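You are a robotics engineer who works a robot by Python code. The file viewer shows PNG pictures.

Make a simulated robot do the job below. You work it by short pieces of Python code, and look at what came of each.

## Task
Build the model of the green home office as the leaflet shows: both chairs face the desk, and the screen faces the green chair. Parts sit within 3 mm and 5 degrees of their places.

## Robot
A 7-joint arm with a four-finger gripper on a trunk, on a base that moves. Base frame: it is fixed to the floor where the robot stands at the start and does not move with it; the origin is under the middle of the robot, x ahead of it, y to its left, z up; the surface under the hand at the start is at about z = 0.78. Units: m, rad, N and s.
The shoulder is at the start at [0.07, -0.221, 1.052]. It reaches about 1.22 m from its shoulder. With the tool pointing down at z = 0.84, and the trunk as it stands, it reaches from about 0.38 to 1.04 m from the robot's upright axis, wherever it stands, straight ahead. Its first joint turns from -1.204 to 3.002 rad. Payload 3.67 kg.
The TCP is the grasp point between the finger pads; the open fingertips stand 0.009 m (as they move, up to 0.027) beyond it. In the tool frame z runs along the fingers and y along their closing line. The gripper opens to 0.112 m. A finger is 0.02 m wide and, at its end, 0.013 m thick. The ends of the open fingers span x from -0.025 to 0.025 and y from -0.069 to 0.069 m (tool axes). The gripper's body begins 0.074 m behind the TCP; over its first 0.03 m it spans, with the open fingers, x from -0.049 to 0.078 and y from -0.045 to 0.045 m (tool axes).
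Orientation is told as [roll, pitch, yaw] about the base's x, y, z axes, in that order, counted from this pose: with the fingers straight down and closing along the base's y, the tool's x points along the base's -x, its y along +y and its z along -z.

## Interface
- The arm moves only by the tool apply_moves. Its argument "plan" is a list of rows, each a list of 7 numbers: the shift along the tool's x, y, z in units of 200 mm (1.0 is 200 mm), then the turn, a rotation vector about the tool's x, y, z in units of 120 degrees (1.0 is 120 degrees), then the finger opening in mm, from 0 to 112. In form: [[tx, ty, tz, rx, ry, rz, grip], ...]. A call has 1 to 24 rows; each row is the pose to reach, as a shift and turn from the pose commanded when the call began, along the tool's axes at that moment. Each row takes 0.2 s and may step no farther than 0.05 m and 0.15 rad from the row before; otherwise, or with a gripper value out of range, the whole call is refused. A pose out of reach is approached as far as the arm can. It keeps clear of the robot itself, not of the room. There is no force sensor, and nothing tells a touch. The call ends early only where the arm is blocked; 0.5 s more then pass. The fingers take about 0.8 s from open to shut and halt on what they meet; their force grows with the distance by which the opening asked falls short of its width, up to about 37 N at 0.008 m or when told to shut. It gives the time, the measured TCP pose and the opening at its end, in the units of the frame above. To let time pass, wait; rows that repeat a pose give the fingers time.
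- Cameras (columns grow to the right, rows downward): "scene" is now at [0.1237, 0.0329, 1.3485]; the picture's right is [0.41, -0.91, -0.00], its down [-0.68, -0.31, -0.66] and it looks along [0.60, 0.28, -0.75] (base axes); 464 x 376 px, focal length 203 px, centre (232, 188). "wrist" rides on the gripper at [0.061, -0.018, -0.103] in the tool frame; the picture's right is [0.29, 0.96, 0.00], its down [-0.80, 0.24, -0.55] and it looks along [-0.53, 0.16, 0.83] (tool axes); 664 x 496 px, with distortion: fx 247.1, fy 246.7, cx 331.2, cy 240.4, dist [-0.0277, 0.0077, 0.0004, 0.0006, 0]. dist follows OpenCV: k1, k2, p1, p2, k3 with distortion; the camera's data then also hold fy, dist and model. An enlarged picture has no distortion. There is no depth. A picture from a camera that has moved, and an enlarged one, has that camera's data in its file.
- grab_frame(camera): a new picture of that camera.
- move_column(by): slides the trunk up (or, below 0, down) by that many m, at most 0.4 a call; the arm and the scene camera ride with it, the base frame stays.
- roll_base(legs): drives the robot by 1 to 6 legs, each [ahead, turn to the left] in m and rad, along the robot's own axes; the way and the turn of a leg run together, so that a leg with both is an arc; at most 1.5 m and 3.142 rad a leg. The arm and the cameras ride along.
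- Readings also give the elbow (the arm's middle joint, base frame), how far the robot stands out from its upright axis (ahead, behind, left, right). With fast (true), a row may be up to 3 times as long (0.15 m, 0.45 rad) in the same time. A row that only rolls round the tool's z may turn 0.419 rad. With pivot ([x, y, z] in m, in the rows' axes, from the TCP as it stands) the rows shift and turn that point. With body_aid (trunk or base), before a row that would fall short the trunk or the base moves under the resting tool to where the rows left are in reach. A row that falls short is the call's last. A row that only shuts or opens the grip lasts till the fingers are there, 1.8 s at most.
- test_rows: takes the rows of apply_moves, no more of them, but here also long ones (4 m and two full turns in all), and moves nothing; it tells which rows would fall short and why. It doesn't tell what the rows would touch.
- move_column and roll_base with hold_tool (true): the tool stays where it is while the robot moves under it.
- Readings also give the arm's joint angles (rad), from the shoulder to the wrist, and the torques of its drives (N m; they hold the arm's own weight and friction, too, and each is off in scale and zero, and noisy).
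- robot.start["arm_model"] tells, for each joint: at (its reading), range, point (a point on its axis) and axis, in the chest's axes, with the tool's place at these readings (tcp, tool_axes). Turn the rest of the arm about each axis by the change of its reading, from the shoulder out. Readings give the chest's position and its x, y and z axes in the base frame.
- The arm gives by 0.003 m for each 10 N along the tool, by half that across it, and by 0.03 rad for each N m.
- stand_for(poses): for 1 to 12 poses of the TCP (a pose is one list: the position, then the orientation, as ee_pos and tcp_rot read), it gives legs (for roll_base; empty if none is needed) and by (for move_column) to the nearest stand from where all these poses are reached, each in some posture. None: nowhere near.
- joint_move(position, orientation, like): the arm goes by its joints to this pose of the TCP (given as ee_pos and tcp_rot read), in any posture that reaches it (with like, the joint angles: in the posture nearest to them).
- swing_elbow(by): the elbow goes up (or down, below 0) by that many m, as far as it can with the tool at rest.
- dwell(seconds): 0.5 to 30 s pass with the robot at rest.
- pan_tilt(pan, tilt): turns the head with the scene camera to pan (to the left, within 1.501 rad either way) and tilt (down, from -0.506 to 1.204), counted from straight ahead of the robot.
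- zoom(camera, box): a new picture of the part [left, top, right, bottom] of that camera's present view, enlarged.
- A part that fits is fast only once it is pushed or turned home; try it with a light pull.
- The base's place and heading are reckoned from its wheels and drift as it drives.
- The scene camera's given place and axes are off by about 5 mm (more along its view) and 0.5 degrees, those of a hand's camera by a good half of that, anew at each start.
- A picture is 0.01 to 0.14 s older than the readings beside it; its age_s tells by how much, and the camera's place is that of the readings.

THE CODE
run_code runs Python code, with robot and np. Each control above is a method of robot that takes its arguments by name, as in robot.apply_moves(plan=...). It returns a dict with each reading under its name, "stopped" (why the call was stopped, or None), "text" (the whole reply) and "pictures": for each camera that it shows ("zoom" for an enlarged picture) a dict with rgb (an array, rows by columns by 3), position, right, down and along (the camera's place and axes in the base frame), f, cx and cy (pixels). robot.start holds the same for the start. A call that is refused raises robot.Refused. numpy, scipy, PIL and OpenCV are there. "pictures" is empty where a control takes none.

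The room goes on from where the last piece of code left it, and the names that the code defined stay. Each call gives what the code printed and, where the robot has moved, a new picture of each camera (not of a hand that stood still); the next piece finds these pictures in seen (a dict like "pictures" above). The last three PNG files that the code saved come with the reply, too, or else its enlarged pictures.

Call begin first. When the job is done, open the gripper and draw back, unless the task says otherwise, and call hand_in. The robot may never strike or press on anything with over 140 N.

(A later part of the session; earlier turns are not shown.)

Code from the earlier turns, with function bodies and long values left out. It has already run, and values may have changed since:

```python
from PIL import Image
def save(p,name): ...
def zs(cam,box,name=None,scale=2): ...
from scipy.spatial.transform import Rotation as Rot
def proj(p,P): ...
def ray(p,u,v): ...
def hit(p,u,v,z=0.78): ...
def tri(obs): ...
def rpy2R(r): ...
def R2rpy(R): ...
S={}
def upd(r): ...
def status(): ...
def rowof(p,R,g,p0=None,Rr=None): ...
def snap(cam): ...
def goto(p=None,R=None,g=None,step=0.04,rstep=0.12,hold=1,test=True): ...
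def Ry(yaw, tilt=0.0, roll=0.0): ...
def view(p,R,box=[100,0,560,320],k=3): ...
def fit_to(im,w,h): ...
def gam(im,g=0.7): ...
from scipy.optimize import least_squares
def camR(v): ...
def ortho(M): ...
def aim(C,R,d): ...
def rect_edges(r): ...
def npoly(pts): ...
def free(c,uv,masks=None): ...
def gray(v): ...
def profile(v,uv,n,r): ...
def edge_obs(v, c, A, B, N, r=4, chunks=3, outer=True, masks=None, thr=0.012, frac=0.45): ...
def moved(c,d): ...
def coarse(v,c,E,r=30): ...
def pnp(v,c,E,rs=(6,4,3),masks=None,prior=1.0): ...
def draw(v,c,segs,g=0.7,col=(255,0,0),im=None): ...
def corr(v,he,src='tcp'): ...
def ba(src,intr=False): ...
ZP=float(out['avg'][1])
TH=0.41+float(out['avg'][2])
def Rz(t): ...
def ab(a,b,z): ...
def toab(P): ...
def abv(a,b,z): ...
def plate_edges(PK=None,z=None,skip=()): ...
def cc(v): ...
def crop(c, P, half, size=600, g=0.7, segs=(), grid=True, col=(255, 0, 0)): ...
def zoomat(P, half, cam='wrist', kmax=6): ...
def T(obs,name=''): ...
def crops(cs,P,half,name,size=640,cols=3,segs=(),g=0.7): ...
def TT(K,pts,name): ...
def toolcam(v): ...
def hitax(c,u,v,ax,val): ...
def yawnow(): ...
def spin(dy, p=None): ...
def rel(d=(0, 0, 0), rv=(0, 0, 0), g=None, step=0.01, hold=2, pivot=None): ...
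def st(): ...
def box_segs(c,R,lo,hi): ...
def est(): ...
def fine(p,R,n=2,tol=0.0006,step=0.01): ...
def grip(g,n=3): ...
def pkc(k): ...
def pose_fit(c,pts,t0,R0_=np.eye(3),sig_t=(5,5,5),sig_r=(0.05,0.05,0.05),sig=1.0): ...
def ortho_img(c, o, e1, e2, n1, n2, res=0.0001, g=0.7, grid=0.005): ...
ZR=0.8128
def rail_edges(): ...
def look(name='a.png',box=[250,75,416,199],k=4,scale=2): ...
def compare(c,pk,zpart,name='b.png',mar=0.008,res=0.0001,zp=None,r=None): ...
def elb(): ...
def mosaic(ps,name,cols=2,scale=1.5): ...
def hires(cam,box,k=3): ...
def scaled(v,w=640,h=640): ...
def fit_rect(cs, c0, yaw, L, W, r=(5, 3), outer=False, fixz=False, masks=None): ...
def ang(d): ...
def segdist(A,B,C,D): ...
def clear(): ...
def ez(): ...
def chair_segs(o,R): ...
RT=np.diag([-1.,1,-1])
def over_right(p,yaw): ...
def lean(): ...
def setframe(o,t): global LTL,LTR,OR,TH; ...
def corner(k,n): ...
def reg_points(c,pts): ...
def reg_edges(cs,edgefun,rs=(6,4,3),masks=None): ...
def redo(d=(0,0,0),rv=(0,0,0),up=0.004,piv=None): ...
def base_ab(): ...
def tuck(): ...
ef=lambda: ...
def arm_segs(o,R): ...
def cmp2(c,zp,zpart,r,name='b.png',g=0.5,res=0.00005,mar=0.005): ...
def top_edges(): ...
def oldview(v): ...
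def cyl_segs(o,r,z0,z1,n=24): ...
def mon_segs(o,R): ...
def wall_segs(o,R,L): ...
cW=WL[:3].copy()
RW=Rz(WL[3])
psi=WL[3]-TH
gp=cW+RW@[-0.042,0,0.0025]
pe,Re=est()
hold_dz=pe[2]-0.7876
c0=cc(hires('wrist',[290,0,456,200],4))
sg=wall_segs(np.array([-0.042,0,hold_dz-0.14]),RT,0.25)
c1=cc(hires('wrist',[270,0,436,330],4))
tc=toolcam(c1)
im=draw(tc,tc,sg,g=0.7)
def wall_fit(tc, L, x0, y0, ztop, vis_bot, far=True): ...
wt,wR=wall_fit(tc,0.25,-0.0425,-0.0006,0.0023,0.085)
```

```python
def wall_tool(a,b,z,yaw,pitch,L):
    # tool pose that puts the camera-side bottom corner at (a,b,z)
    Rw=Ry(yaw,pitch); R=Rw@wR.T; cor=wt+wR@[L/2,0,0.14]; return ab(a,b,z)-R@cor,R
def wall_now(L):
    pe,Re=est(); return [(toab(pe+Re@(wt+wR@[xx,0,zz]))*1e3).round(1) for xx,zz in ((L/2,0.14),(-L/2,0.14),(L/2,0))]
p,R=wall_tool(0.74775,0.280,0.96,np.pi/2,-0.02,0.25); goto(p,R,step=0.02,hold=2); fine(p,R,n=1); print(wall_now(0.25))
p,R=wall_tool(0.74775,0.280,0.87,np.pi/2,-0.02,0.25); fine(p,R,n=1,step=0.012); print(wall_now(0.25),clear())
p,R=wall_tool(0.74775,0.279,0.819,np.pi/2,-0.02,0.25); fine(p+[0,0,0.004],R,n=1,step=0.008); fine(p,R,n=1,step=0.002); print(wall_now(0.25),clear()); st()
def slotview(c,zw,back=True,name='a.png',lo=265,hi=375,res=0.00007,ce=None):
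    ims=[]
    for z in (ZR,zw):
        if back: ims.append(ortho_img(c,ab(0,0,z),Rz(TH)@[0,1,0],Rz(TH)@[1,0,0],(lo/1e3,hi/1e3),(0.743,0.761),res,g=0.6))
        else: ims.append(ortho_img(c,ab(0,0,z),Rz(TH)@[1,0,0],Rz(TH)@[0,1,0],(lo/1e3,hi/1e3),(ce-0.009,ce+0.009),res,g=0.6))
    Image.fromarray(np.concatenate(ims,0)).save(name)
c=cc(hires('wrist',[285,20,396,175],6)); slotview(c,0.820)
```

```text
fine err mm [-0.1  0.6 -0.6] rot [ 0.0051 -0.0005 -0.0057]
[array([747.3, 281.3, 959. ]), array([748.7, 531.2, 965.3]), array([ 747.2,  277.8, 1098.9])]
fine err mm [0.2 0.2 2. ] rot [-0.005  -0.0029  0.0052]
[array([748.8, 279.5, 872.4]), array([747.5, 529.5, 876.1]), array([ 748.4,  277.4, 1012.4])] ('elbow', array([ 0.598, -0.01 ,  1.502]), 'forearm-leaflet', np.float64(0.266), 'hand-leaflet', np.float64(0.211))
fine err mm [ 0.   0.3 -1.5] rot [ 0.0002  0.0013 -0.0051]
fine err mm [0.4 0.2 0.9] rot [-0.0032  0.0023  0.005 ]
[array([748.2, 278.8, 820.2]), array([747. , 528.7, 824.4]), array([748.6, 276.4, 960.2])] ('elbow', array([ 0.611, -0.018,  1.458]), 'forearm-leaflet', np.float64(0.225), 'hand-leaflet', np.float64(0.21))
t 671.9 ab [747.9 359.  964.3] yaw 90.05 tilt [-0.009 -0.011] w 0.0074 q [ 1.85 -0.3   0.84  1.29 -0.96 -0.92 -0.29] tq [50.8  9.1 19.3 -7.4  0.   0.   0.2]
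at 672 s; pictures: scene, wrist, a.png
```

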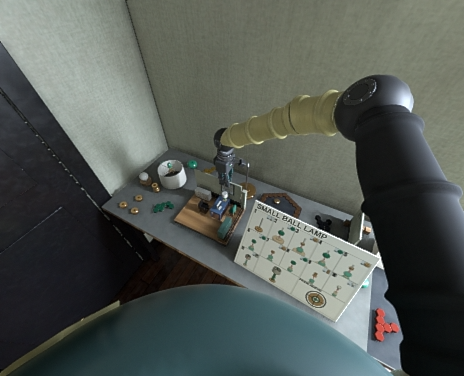

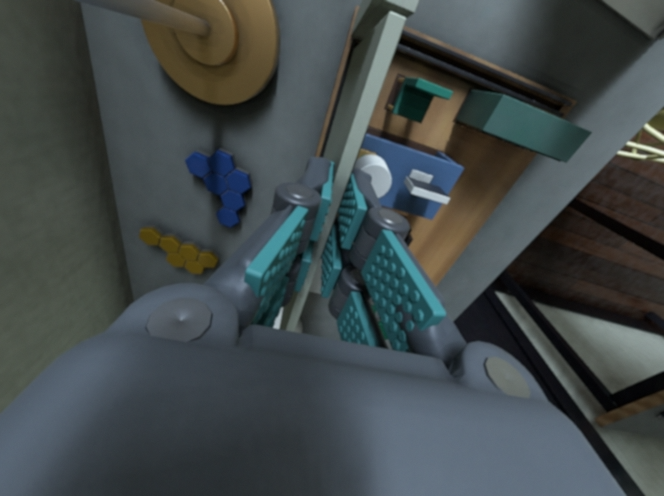

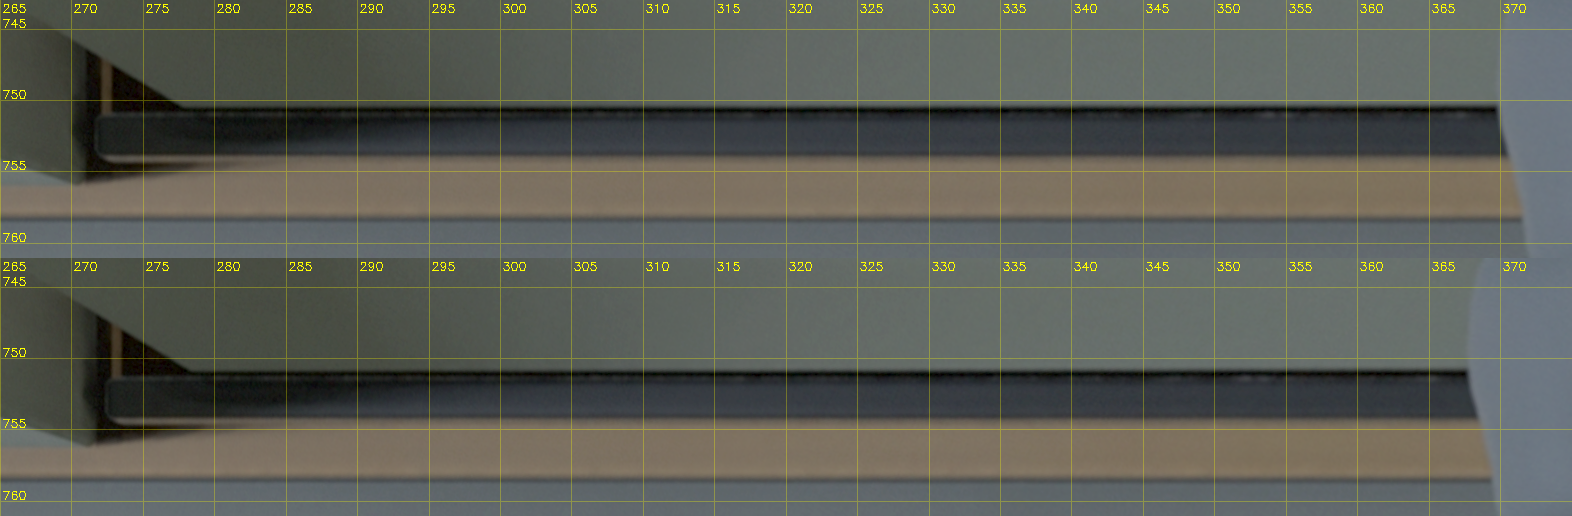

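```python
rel((-0.0005,0,-0.005),step=0.002,hold=3); w_=wall_now(0.25); print(w_); st()
c=cc(hires('wrist',[285,20,396,175],6)); slotview(c,w_[0][2]/1e3)
```

```text
[array([746.5, 278.5, 814.4]), array([745.2, 528.4, 818.8]), array([746.9, 276. , 954.3])]
t 673.2 ab [747.4 357.9 957.9] yaw 90.05 tilt [-0.009 -0.011] w 0.0074 q [ 1.85 -0.3   0.84  1.29 -0.96 -0.92 -0.29] tq [50.7  9.5 19.7 -7.6  0.1 -0.1  0.2]
at 673 s; pictures: scene, wrist, a.png
```

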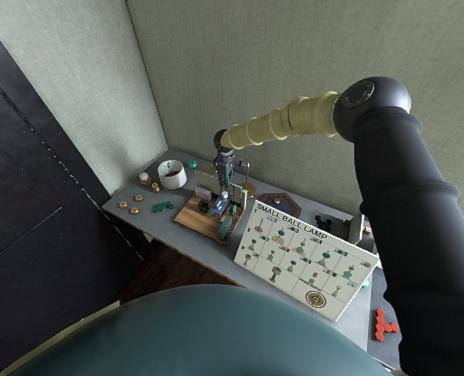

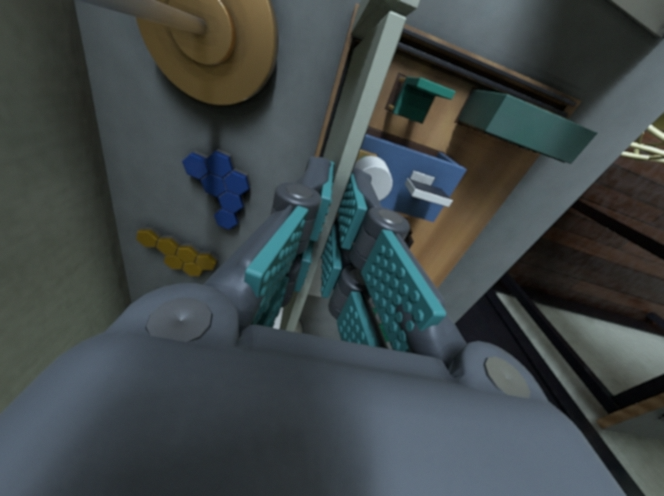

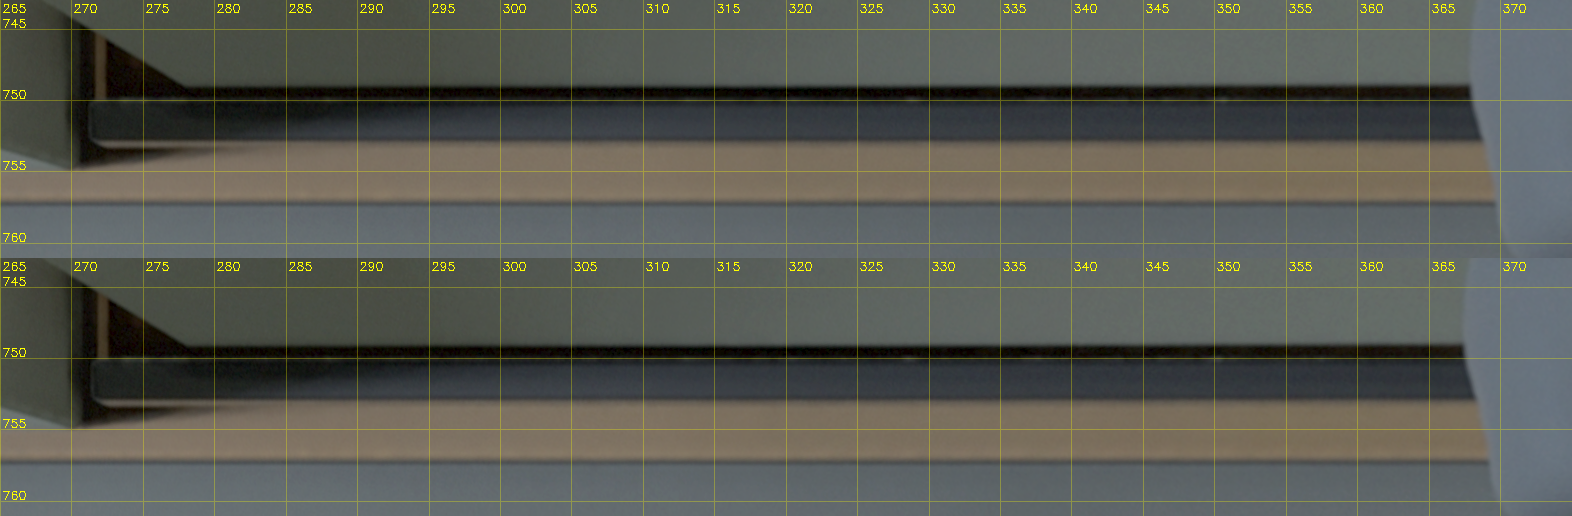

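```python
rel((0.0002,0,-0.004),step=0.001,hold=3); w_=wall_now(0.25); print(w_); st()
c=cc(hires('wrist',[285,20,396,175],6)); slotview(c,w_[0][2]/1e3)
```

```text
[array([747.8, 278.6, 811.7]), array([746.4, 528.5, 815.9]), array([748. , 276.2, 951.7])]
t 674.9 ab [747.8 359.6 955.8] yaw 90.05 tilt [-0.009 -0.011] w 0.0074 q [ 1.84 -0.3   0.83  1.29 -0.96 -0.91 -0.29] tq [50.4  8.9 19.6 -7.8  0.2 -0.1  0.1]
at 675 s; pictures: scene, wrist, a.png
```

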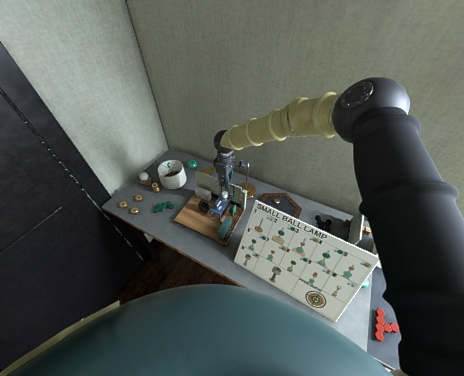

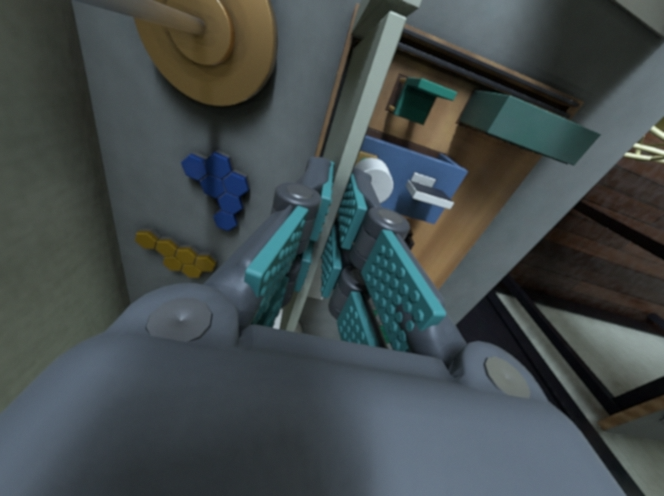

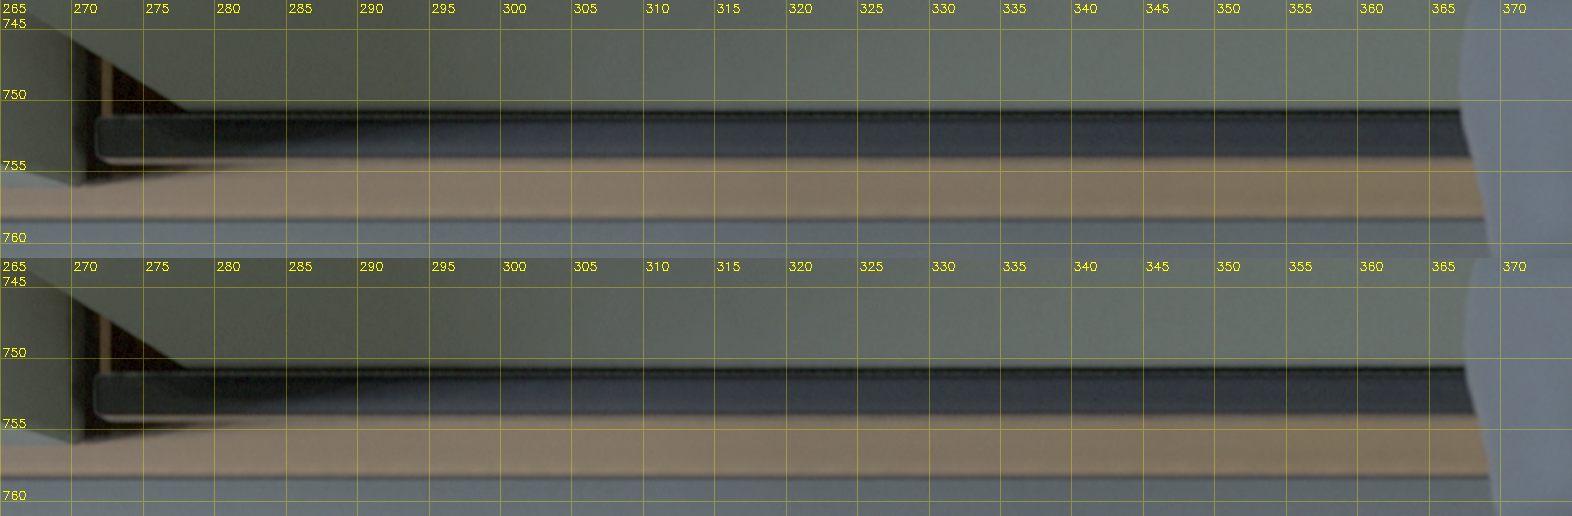

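```python
rel((-0.0001,0,-0.0035),step=0.001,hold=2); print(wall_now(0.25)); st()
cor=wt+wR@[0.125,0,0.14]; yax=Rz(TH).T@S['R'][:,1]
for i in range(2): rel((0,0,0),yax*0.0085,hold=2,pivot=cor); print(wall_now(0.25)); st()
w_=wall_now(0.25); c=cc(hires('wrist',[285,20,396,175],6)); slotview(c,0.8041)
zs('scene',[180,180,250,235],'b.png')
```

```text
[array([746.9, 278.3, 807.9]), array([745.5, 528.2, 812.1]), array([747.2, 275.9, 947.9])]
t 676.2 ab [746.1 358.  951.6] yaw 90.05 tilt [-0.009 -0.011] w 0.0074 q [ 1.84 -0.3   0.83  1.29 -0.96 -0.91 -0.29] tq [50.8  9.3 19.4 -7.5  0.2 -0.   0. ]
[array([747. , 278.9, 808.6]), array([746.1, 528.9, 812.8]), array([747.3, 276.5, 948.6])]
t 676.9 ab [746.7 358.4 952.9] yaw 90.05 tilt [-0.009 -0.011] w 0.0074 q [ 1.84 -0.3   0.83  1.28 -0.96 -0.91 -0.29] tq [50.1  9.7 19.2 -7.6  0.2 -0.1  0.1]
[array([747.1, 278.8, 808.1]), array([745.8, 528.8, 810.4]), array([747. , 277.6, 948.1])]
t 677.7 ab [746.9 359.9 950.8] yaw 90.05 tilt [-0.005 -0.005] w 0.0074 q [ 1.84 -0.31  0.83  1.28 -0.96 -0.92 -0.28] tq [49.6  9.2 19.5 -7.5  0.2  0.   0.1]
at 678 s; pictures: scene, wrist, a.png, b.png
```

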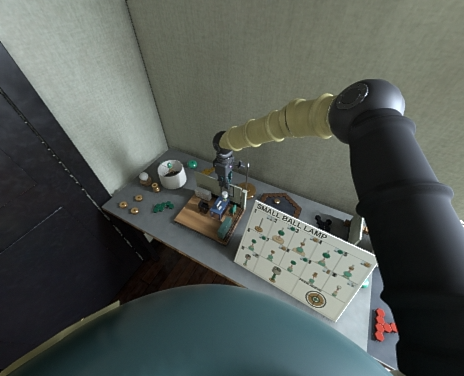

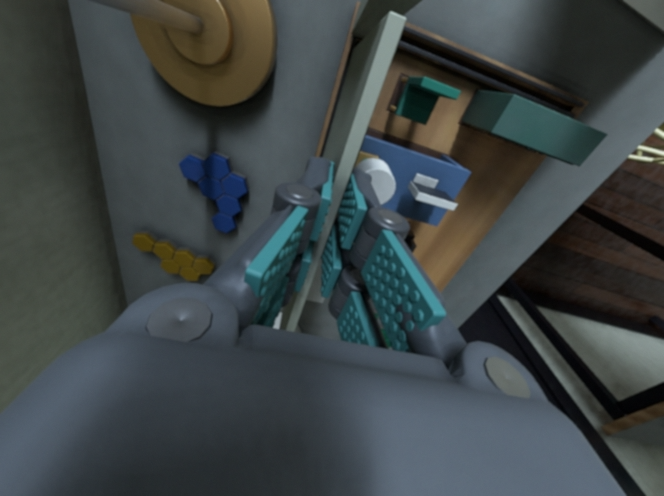

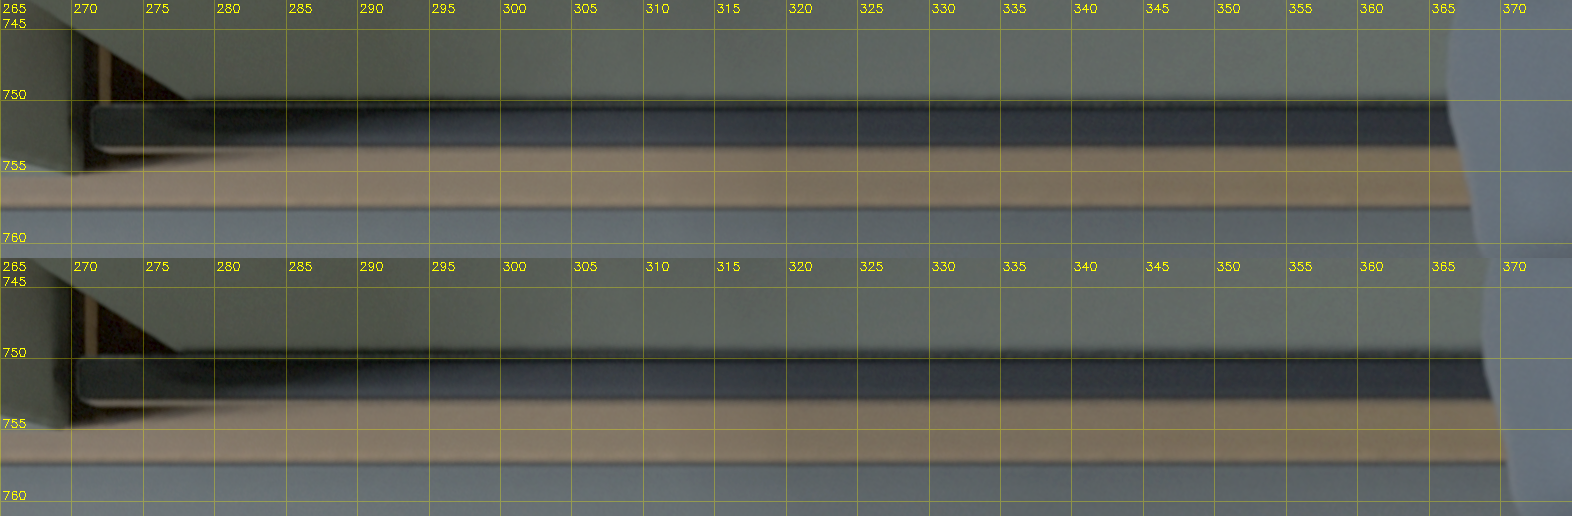

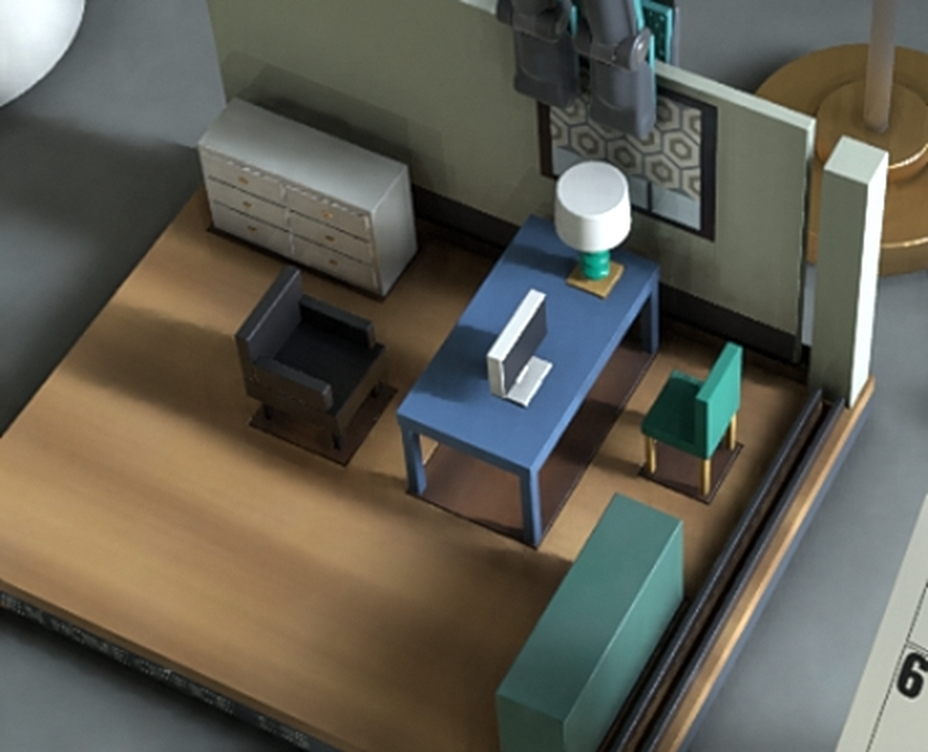

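```python
rel((0,-0.003,0),yax*0.007,step=0.001,hold=2,pivot=cor); print(wall_now(0.25)); st()
rel((0,-0.002,-0.001),step=0.001,hold=2); w_=wall_now(0.25); print(w_); st()
def endview(c,zw,r,name='a.png',res=0.00003):
    r=np.array(r)/1e3; Image.fromarray(np.concatenate([ortho_img(c,ab(0,0,z),Rz(TH)@[0,1,0],Rz(TH)@[1,0,0],(r[2],r[3]),(r[0],r[1]),res,g=0.45) for z in (ZP,zw)],1)).save(name)
c=cc(hires('wrist',[310,0,421,83],6)); endview(c,w_[0][2]/1e3,[742,758,264,284])
```

```text
[array([746.5, 275.5, 807.1]), array([745.5, 525.5, 808.6]), array([746.4, 274.7, 947.1])]
t 678.9 ab [746.9 357.2 949.5] yaw 90.0 tilt [-0.006 -0.002] w 0.0074 q [ 1.84 -0.31  0.83  1.28 -0.96 -0.91 -0.28] tq [49.5  8.3 19.  -7.3  0.6 -0.4  0.2]
[array([746.6, 273.9, 805.8]), array([745.5, 523.9, 805.6]), array([746.8, 274. , 945.8])]
t 680.2 ab [747.  354.8 948.5] yaw 90.05 tilt [-0.009  0.005] w 0.0074 q [ 1.84 -0.31  0.82  1.28 -0.96 -0.92 -0.28] tq [49.6  8.1 20.  -7.2  0.2  0.   0. ]
at 680 s; pictures: scene, wrist, a.png
```

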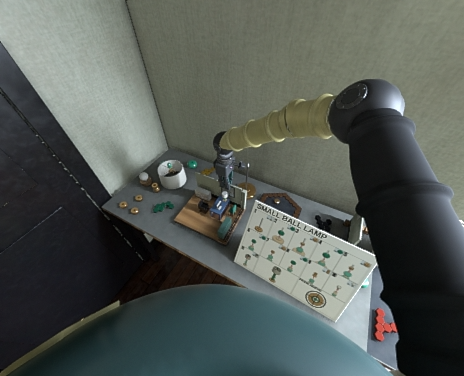

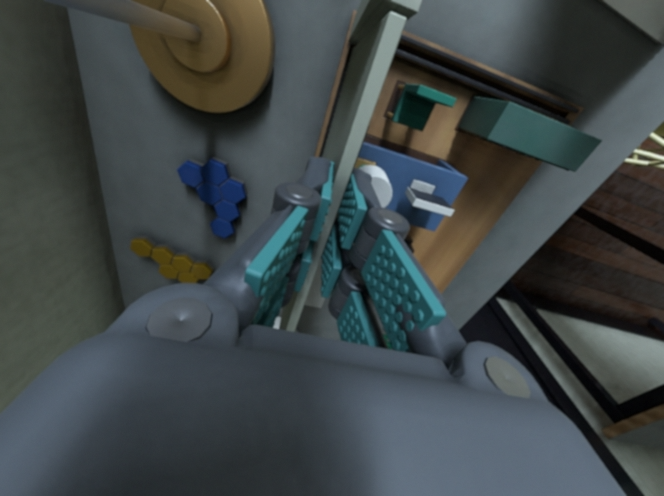

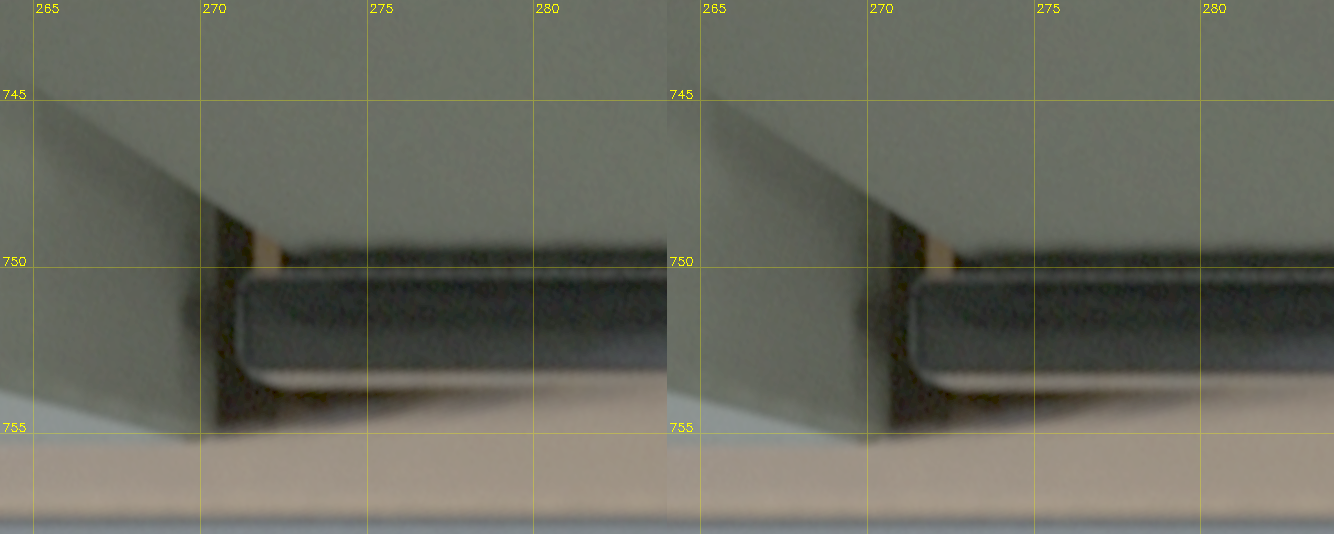

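```python
st()
print(wall_now(0.25))
```

```text
t 680.2 ab [747.  354.8 948.5] yaw 90.05 tilt [-0.009  0.005] w 0.0074 q [ 1.84 -0.31  0.82  1.28 -0.96 -0.92 -0.28] tq [49.6  8.1 20.  -7.2  0.2  0.   0. ]
[array([746.6, 273.9, 805.8]), array([745.5, 523.9, 805.6]), array([746.8, 274. , 945.8])]
at 680 s; pictures: none, as the robot has not moved
```

```python
rel((0,-0.0003,0)); st(); print(wall_now(0.25))
for i in range(4):
    r=rel((0,0,-0.001)); st(); print(wall_now(0.25))
c=cc(hires('wrist',[310,0,421,83],6)); endview(c,wall_now(0.25)[0][2]/1e3,[740,758,264,284])
```

```text
t 680.9 ab [746.8 354.8 948.6] yaw 90.05 tilt [-0.007  0.005] w 0.0074 q [ 1.84 -0.31  0.82  1.28 -0.96 -0.92 -0.28] tq [49.   7.7 19.5 -7.7  0.4  0.1  0.2]
[array([746.6, 273.9, 806. ]), array([745.5, 523.9, 805.7]), array([746.7, 274.1, 946. ])]
t 681.6 ab [746.8 354.8 948.6] yaw 90.05 tilt [-0.007  0.005] w 0.0074 q [ 1.84 -0.31  0.82  1.28 -0.96 -0.92 -0.28] tq [49.4  7.7 19.7 -7.6  0.4  0.2  0.1]
[array([746.6, 273.9, 806. ]), array([745.6, 523.9, 805.7]), array([746.7, 274.1, 946. ])]
t 682.3 ab [746.9 354.6 948.3] yaw 90.0 tilt [-0.008  0.006] w 0.0074 q [ 1.84 -0.31  0.82  1.28 -0.96 -0.92 -0.28] tq [48.1  5.2 19.6 -7.4  0.4  0.5  0.2]
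[array([746.5, 273.8, 805.5]), array([745.6, 523.8, 805.4]), array([746.6, 273.9, 945.5])]
t 683.0 ab [745.6 355.1 946.8] yaw 90.0 tilt [-0.007 -0.001] w 0.0074 q [ 1.84 -0.31  0.82  1.28 -0.96 -0.91 -0.28] tq [47.4  4.5 19.2 -7.1  0.3  0.8  0.2]
[array([746. , 273.3, 804.6]), array([745. , 523.3, 805.8]), array([746. , 272.6, 944.6])]
t 683.9 ab [745.7 354.9 946.6] yaw 90.0 tilt [-0.004  0.003] w 0.0074 q [ 1.83 -0.31  0.83  1.28 -0.98 -0.92 -0.28] tq [46.   4.  20.4 -6.7  0.6  0.7  0. ]
[array([747.2, 273.5, 804.6]), array([746.2, 523.5, 805.2]), array([746.8, 273.2, 944.6])]
at 684 s; pictures: scene, wrist, a.png
```

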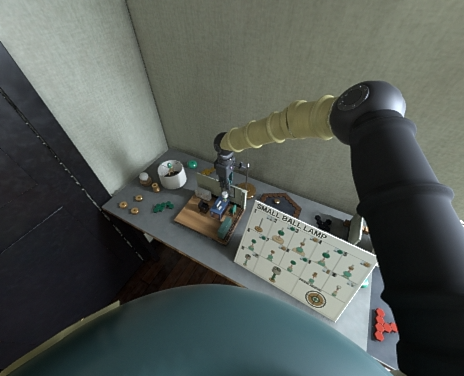

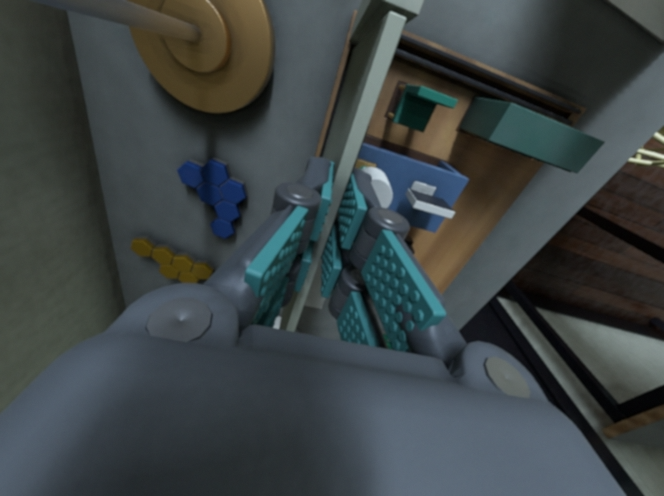

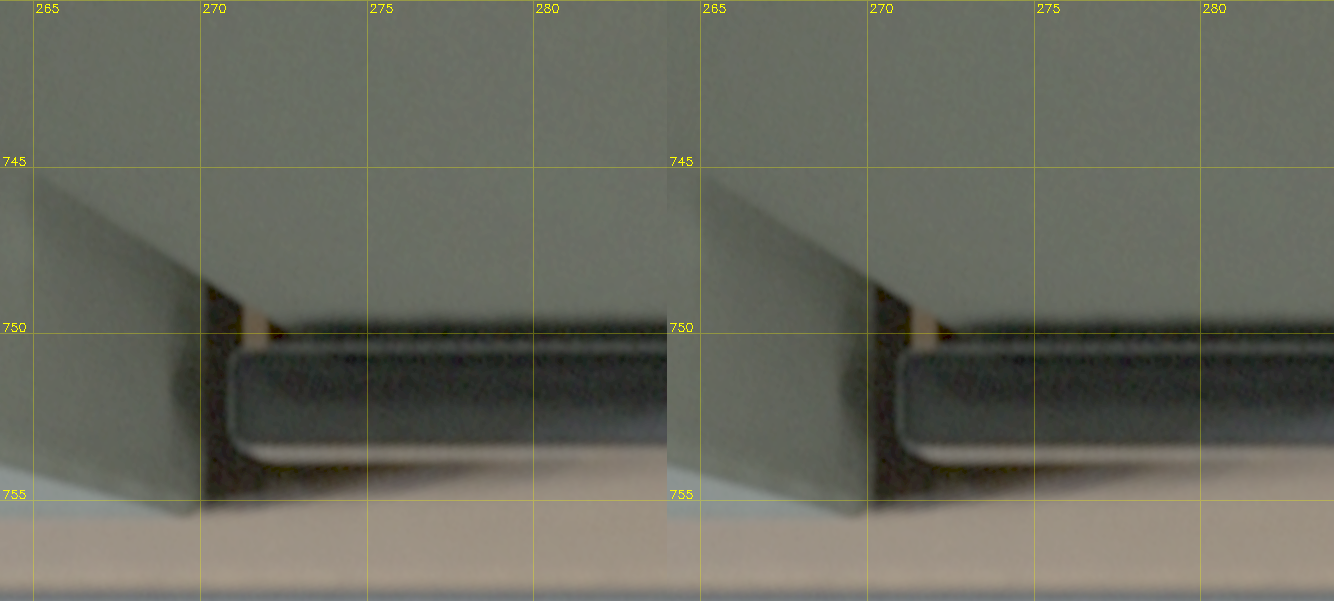

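```python
for i in range(3):
    r=rel((0,0,-0.001)); st(); print(wall_now(0.25))
c=cc(hires('wrist',[310,0,421,83],6)); endview(c,wall_now(0.25)[0][2]/1e3,[740,758,264,284])
```

```text
t 684.6 ab [746.2 355.3 946.1] yaw 89.88 tilt [-0.008 -0.003] w 0.0074 q [ 1.83 -0.3   0.83  1.28 -0.98 -0.91 -0.28] tq [46.6  1.2 20.6 -6.9  0.7  1.   0.1]
[array([746.6, 273.9, 803.1]), array([745.9, 523.9, 805.1]), array([746.7, 272.8, 943.1])]
t 685.3 ab [746.  355.4 946.1] yaw 89.88 tilt [-0.006 -0.001] w 0.0074 q [ 1.83 -0.3   0.83  1.28 -0.98 -0.91 -0.28] tq [46.2  2.5 20.4 -6.5  0.5  1.1  0.2]
[array([746.6, 273.8, 803.2]), array([746. , 523.8, 804.9]), array([746.5, 272.9, 943.2])]
t 686.0 ab [746.8 354.  945.4] yaw 89.88 tilt [-0.007  0.001] w 0.0074 q [ 1.83 -0.3   0.83  1.28 -0.98 -0.91 -0.28] tq [45.9  0.4 20.6 -7.   0.6  1.2  0.1]
[array([747.3, 272.7, 801.9]), array([746.7, 522.7, 803.1]), array([747.1, 272.1, 941.9])]
at 686 s; pictures: scene, wrist, a.png
```

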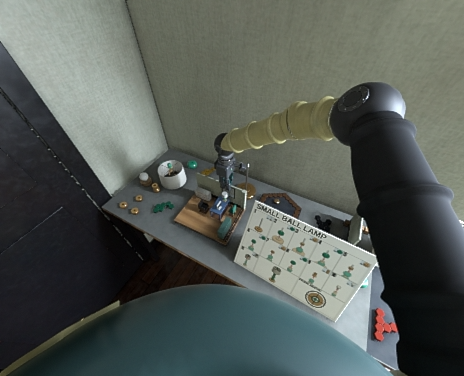

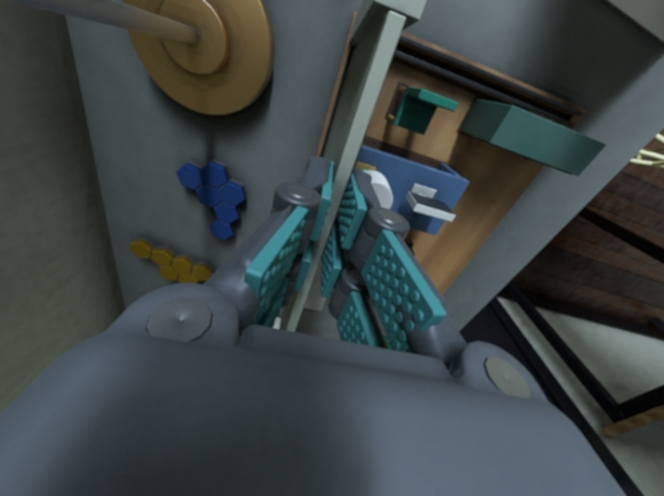

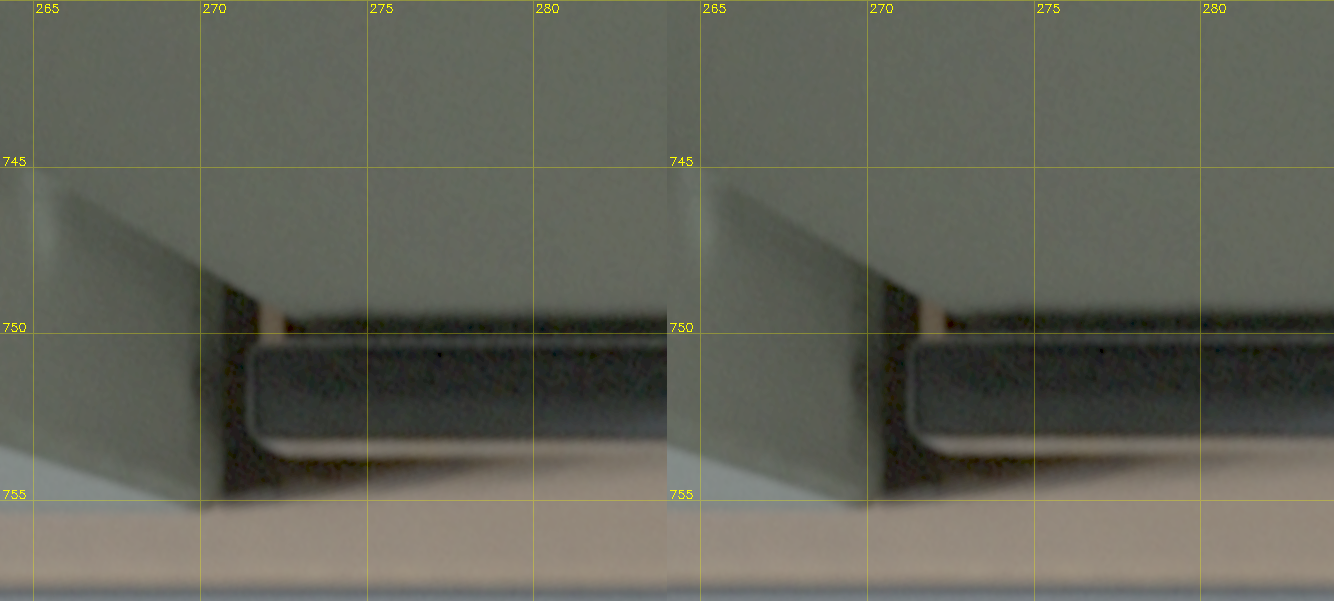

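```python
print('old',wt,Rot.from_matrix(wR).as_rotvec())
c4=cc(hires('wrist',[270,0,436,330],4)); tc=toolcam(c4)
wt2,wR2=wall_fit(tc,0.25,wt[0],wt[1],wt[2],0.03)
print(wt2,Rot.from_matrix(wR2).as_rotvec())
zs('wrist',[350,0,440,67],'b.png')
zs('scene',[190,165,260,222],'c.png')
```

```text
old [-0.04223519  0.00020282  0.00216492] [ 0.00683735 -0.00545051 -0.00387824]
dx [ 0.26 -0.41  0.07] rv [-0.0002 -0.0103 -0.0003] res [(0, -0.0), (0, -0.0), (0, -0.1), (1, 0.0), (1, -0.0), (1, -0.0), (2, 0.0), (2, 0.1), (2, 0.0), (3, -0.3), (3, 1.3), (3, 0.0), (4, -0.2), (4, -0.0), (4, 0.1), (5, -0.1), (5, -0.1), (5, -0.0), (6, 1.0), (6, 0.9), (6, -2.4), (7, -0.2)]
[-0.0419719  -0.00020276  0.00223098] [-0.00019345 -0.010254   -0.00031249]
at 686 s; pictures: b.png, c.png
```

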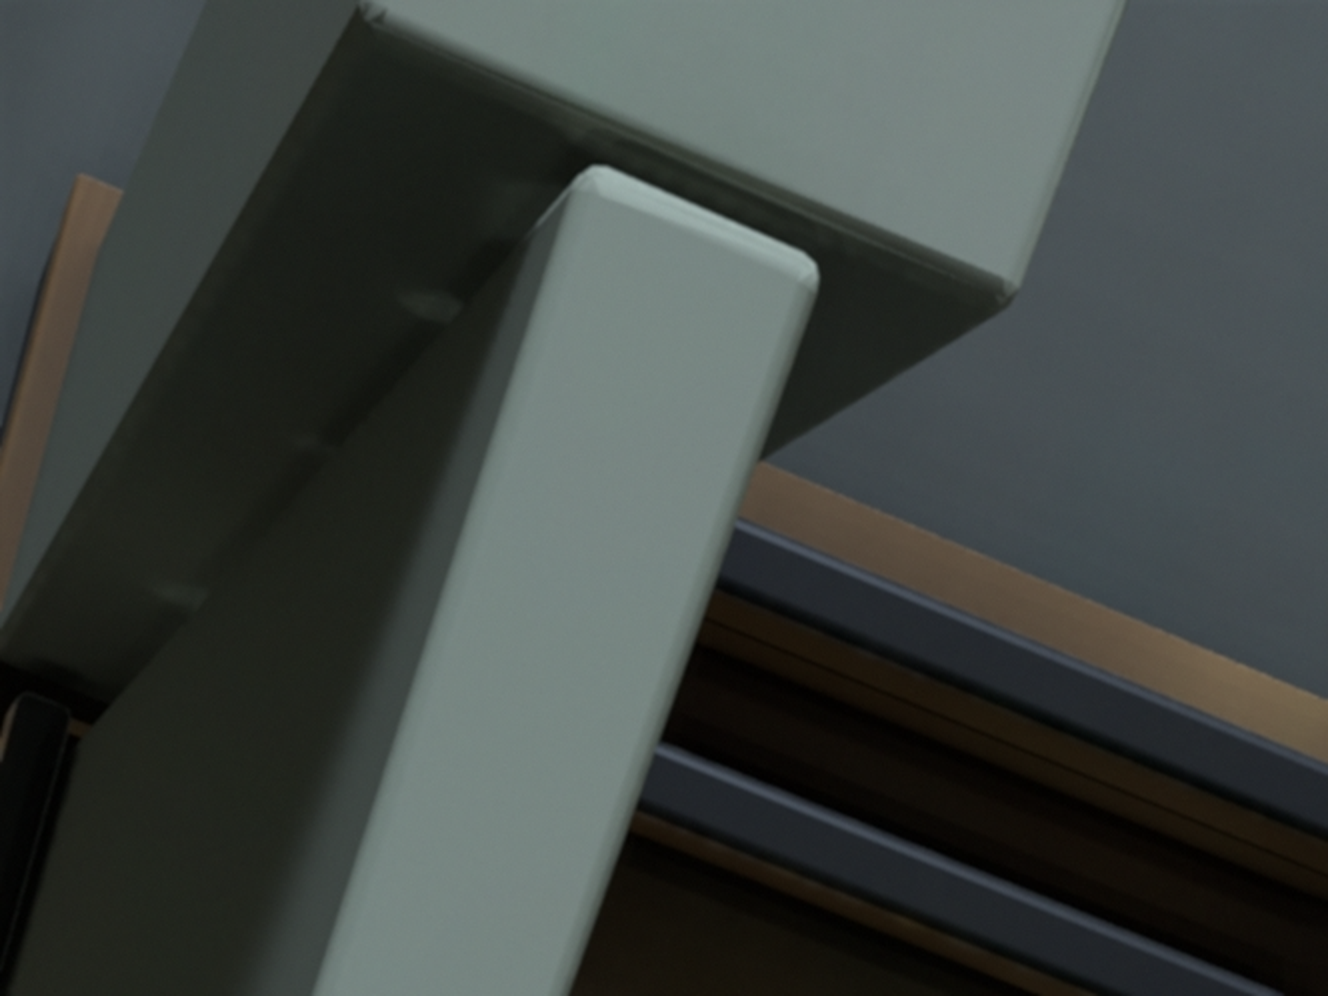

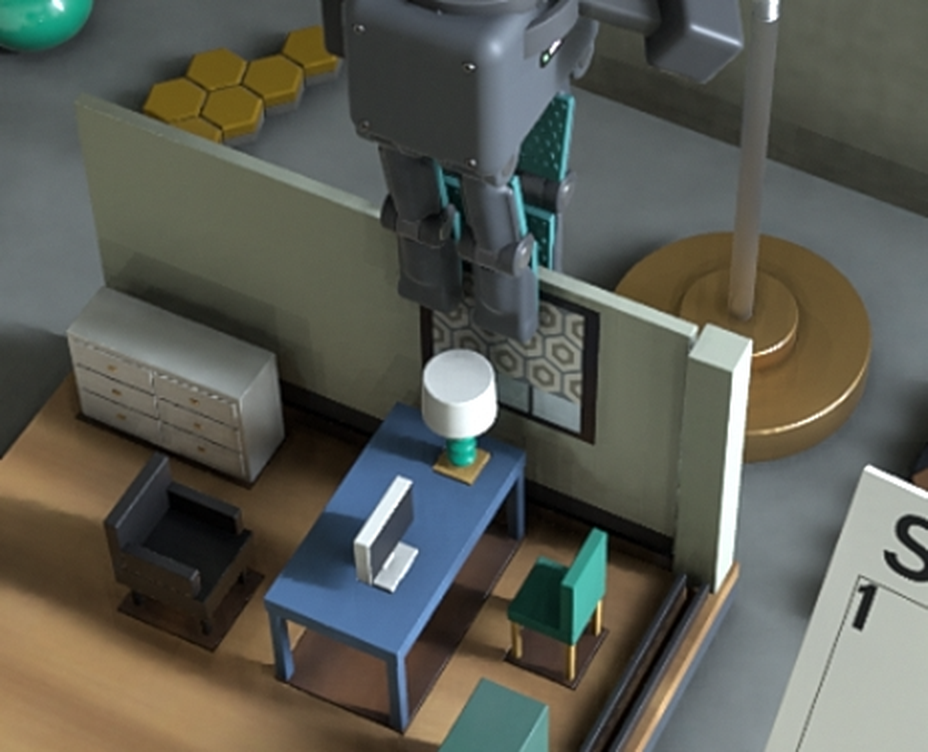

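```python
for i in range(3):
    r=rel((0,0,-0.001)); st(); print(wall_now(0.25))
zs('wrist',[350,0,440,67],'b.png')
```

```text
t 686.7 ab [747.1 352.2 944.3] yaw 89.88 tilt [-0.007  0.001] w 0.0074 q [ 1.83 -0.3   0.83  1.28 -0.98 -0.91 -0.28] tq [45.8  0.2 20.8 -7.   0.6  1.3  0.2]
[array([747.5, 271.3, 801.3]), array([746.6, 521.3, 802.3]), array([747.4, 270.7, 941.3])]
t 687.4 ab [747.1 351.9 943.8] yaw 89.88 tilt [-0.007  0.001] w 0.0074 q [ 1.83 -0.3   0.82  1.28 -0.98 -0.91 -0.28] tq [45.4  1.  20.6 -6.6  0.6  1.2  0.2]
[array([747.5, 271. , 800.8]), array([746.6, 521. , 801.8]), array([747.4, 270.4, 940.8])]
t 688.2 ab [747.9 353.7 943.5] yaw 90.0 tilt [-0.007  0.005] w 0.0074 q [ 1.8  -0.3   0.85  1.28 -1.02 -0.94 -0.26] tq [44.9 -2.8 22.2 -5.6  0.9  1.8  0.2]
[array([747.8, 271. , 801.2]), array([746.7, 521. , 801.3]), array([747.8, 270.9, 941.2])]
at 688 s; pictures: scene, wrist, b.png
```

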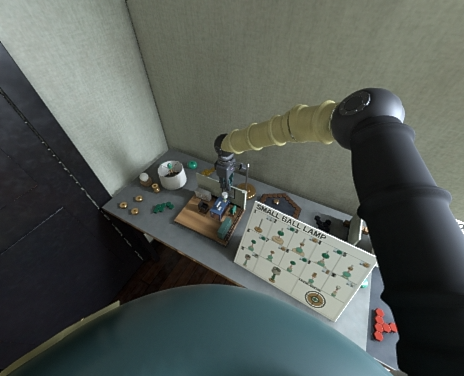

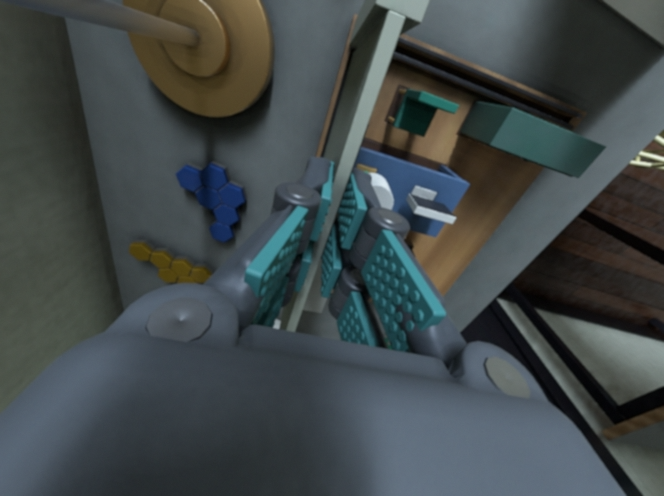

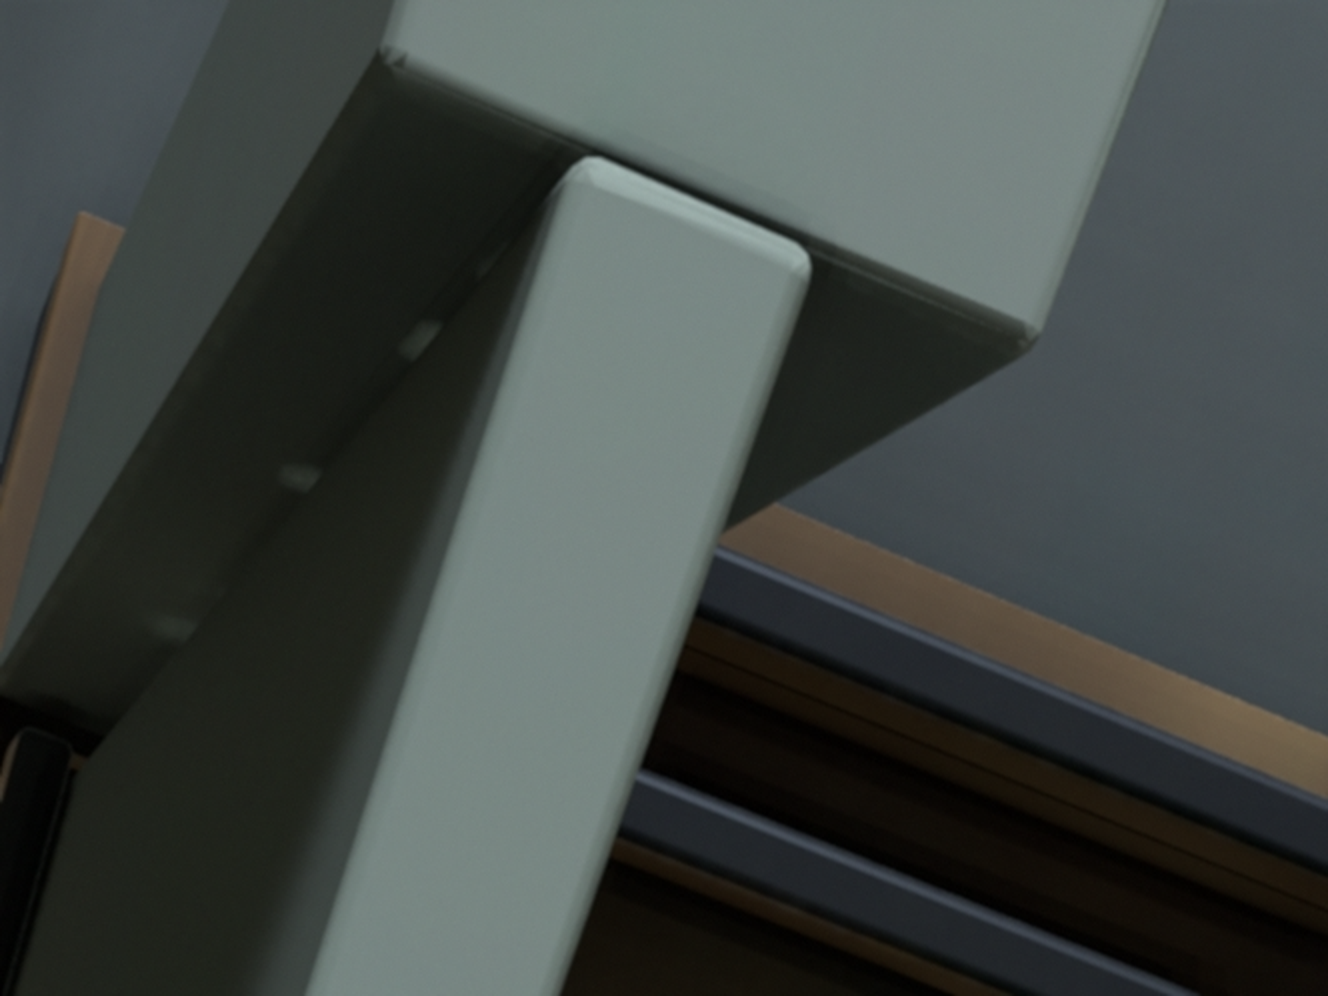

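```python
r=rel((0,0,0.004)); st(); print(wall_now(0.25))
c4=cc(hires('wrist',[270,0,436,330],4)); tc=toolcam(c4)
wt_old,wR_old=wt,wR
wt,wR=wall_fit(tc,0.25,wt[0],wt[1],wt[2],0.03)
print(wt,Rot.from_matrix(wR).as_rotvec()); print(wall_now(0.25))
zs('wrist',[350,0,440,67],'b.png')
zs('scene',[190,165,260,222],'c.png')
c=cc(hires('wrist',[310,0,421,83],6)); endview(c,0.8,[740,758,264,284])
```

```text
t 688.8 ab [745.8 354.4 944.2] yaw 90.0 tilt [-0.003  0.01 ] w 0.0074 q [ 1.81 -0.3   0.85  1.28 -1.02 -0.94 -0.26] tq [45.9  0.8 23.5 -6.6  1.   1.4 -0. ]
[array([746.4, 271.4, 802.3]), array([745.5, 521.4, 801.1]), array([745.9, 272.1, 942.3])]
dx [ 0.7  -0.3   0.01] rv [ 0.0008 -0.022  -0.0005] res [(0, 0.0), (0, -0.1), (0, -0.1), (1, -0.1), (1, 0.0), (1, -0.1), (2, 0.0), (2, -0.0), (2, 0.1), (3, -0.4), (3, 1.2), (3, -0.0), (4, -0.3), (4, -0.1), (4, -0.1), (5, -0.1), (5, -0.1), (5, 0.1), (6, 1.4), (6, 1.0), (6, -1.9), (7, -0.3)]
[-0.04153623 -0.00010041  0.00217816] [ 0.00084096 -0.02201262 -0.00048571]
[array([745.5, 273. , 800.2]), array([745.4, 523. , 803.2]), array([745.8, 271.4, 940.2])]
at 689 s; pictures: scene, wrist, b.png, c.png, a.png
```

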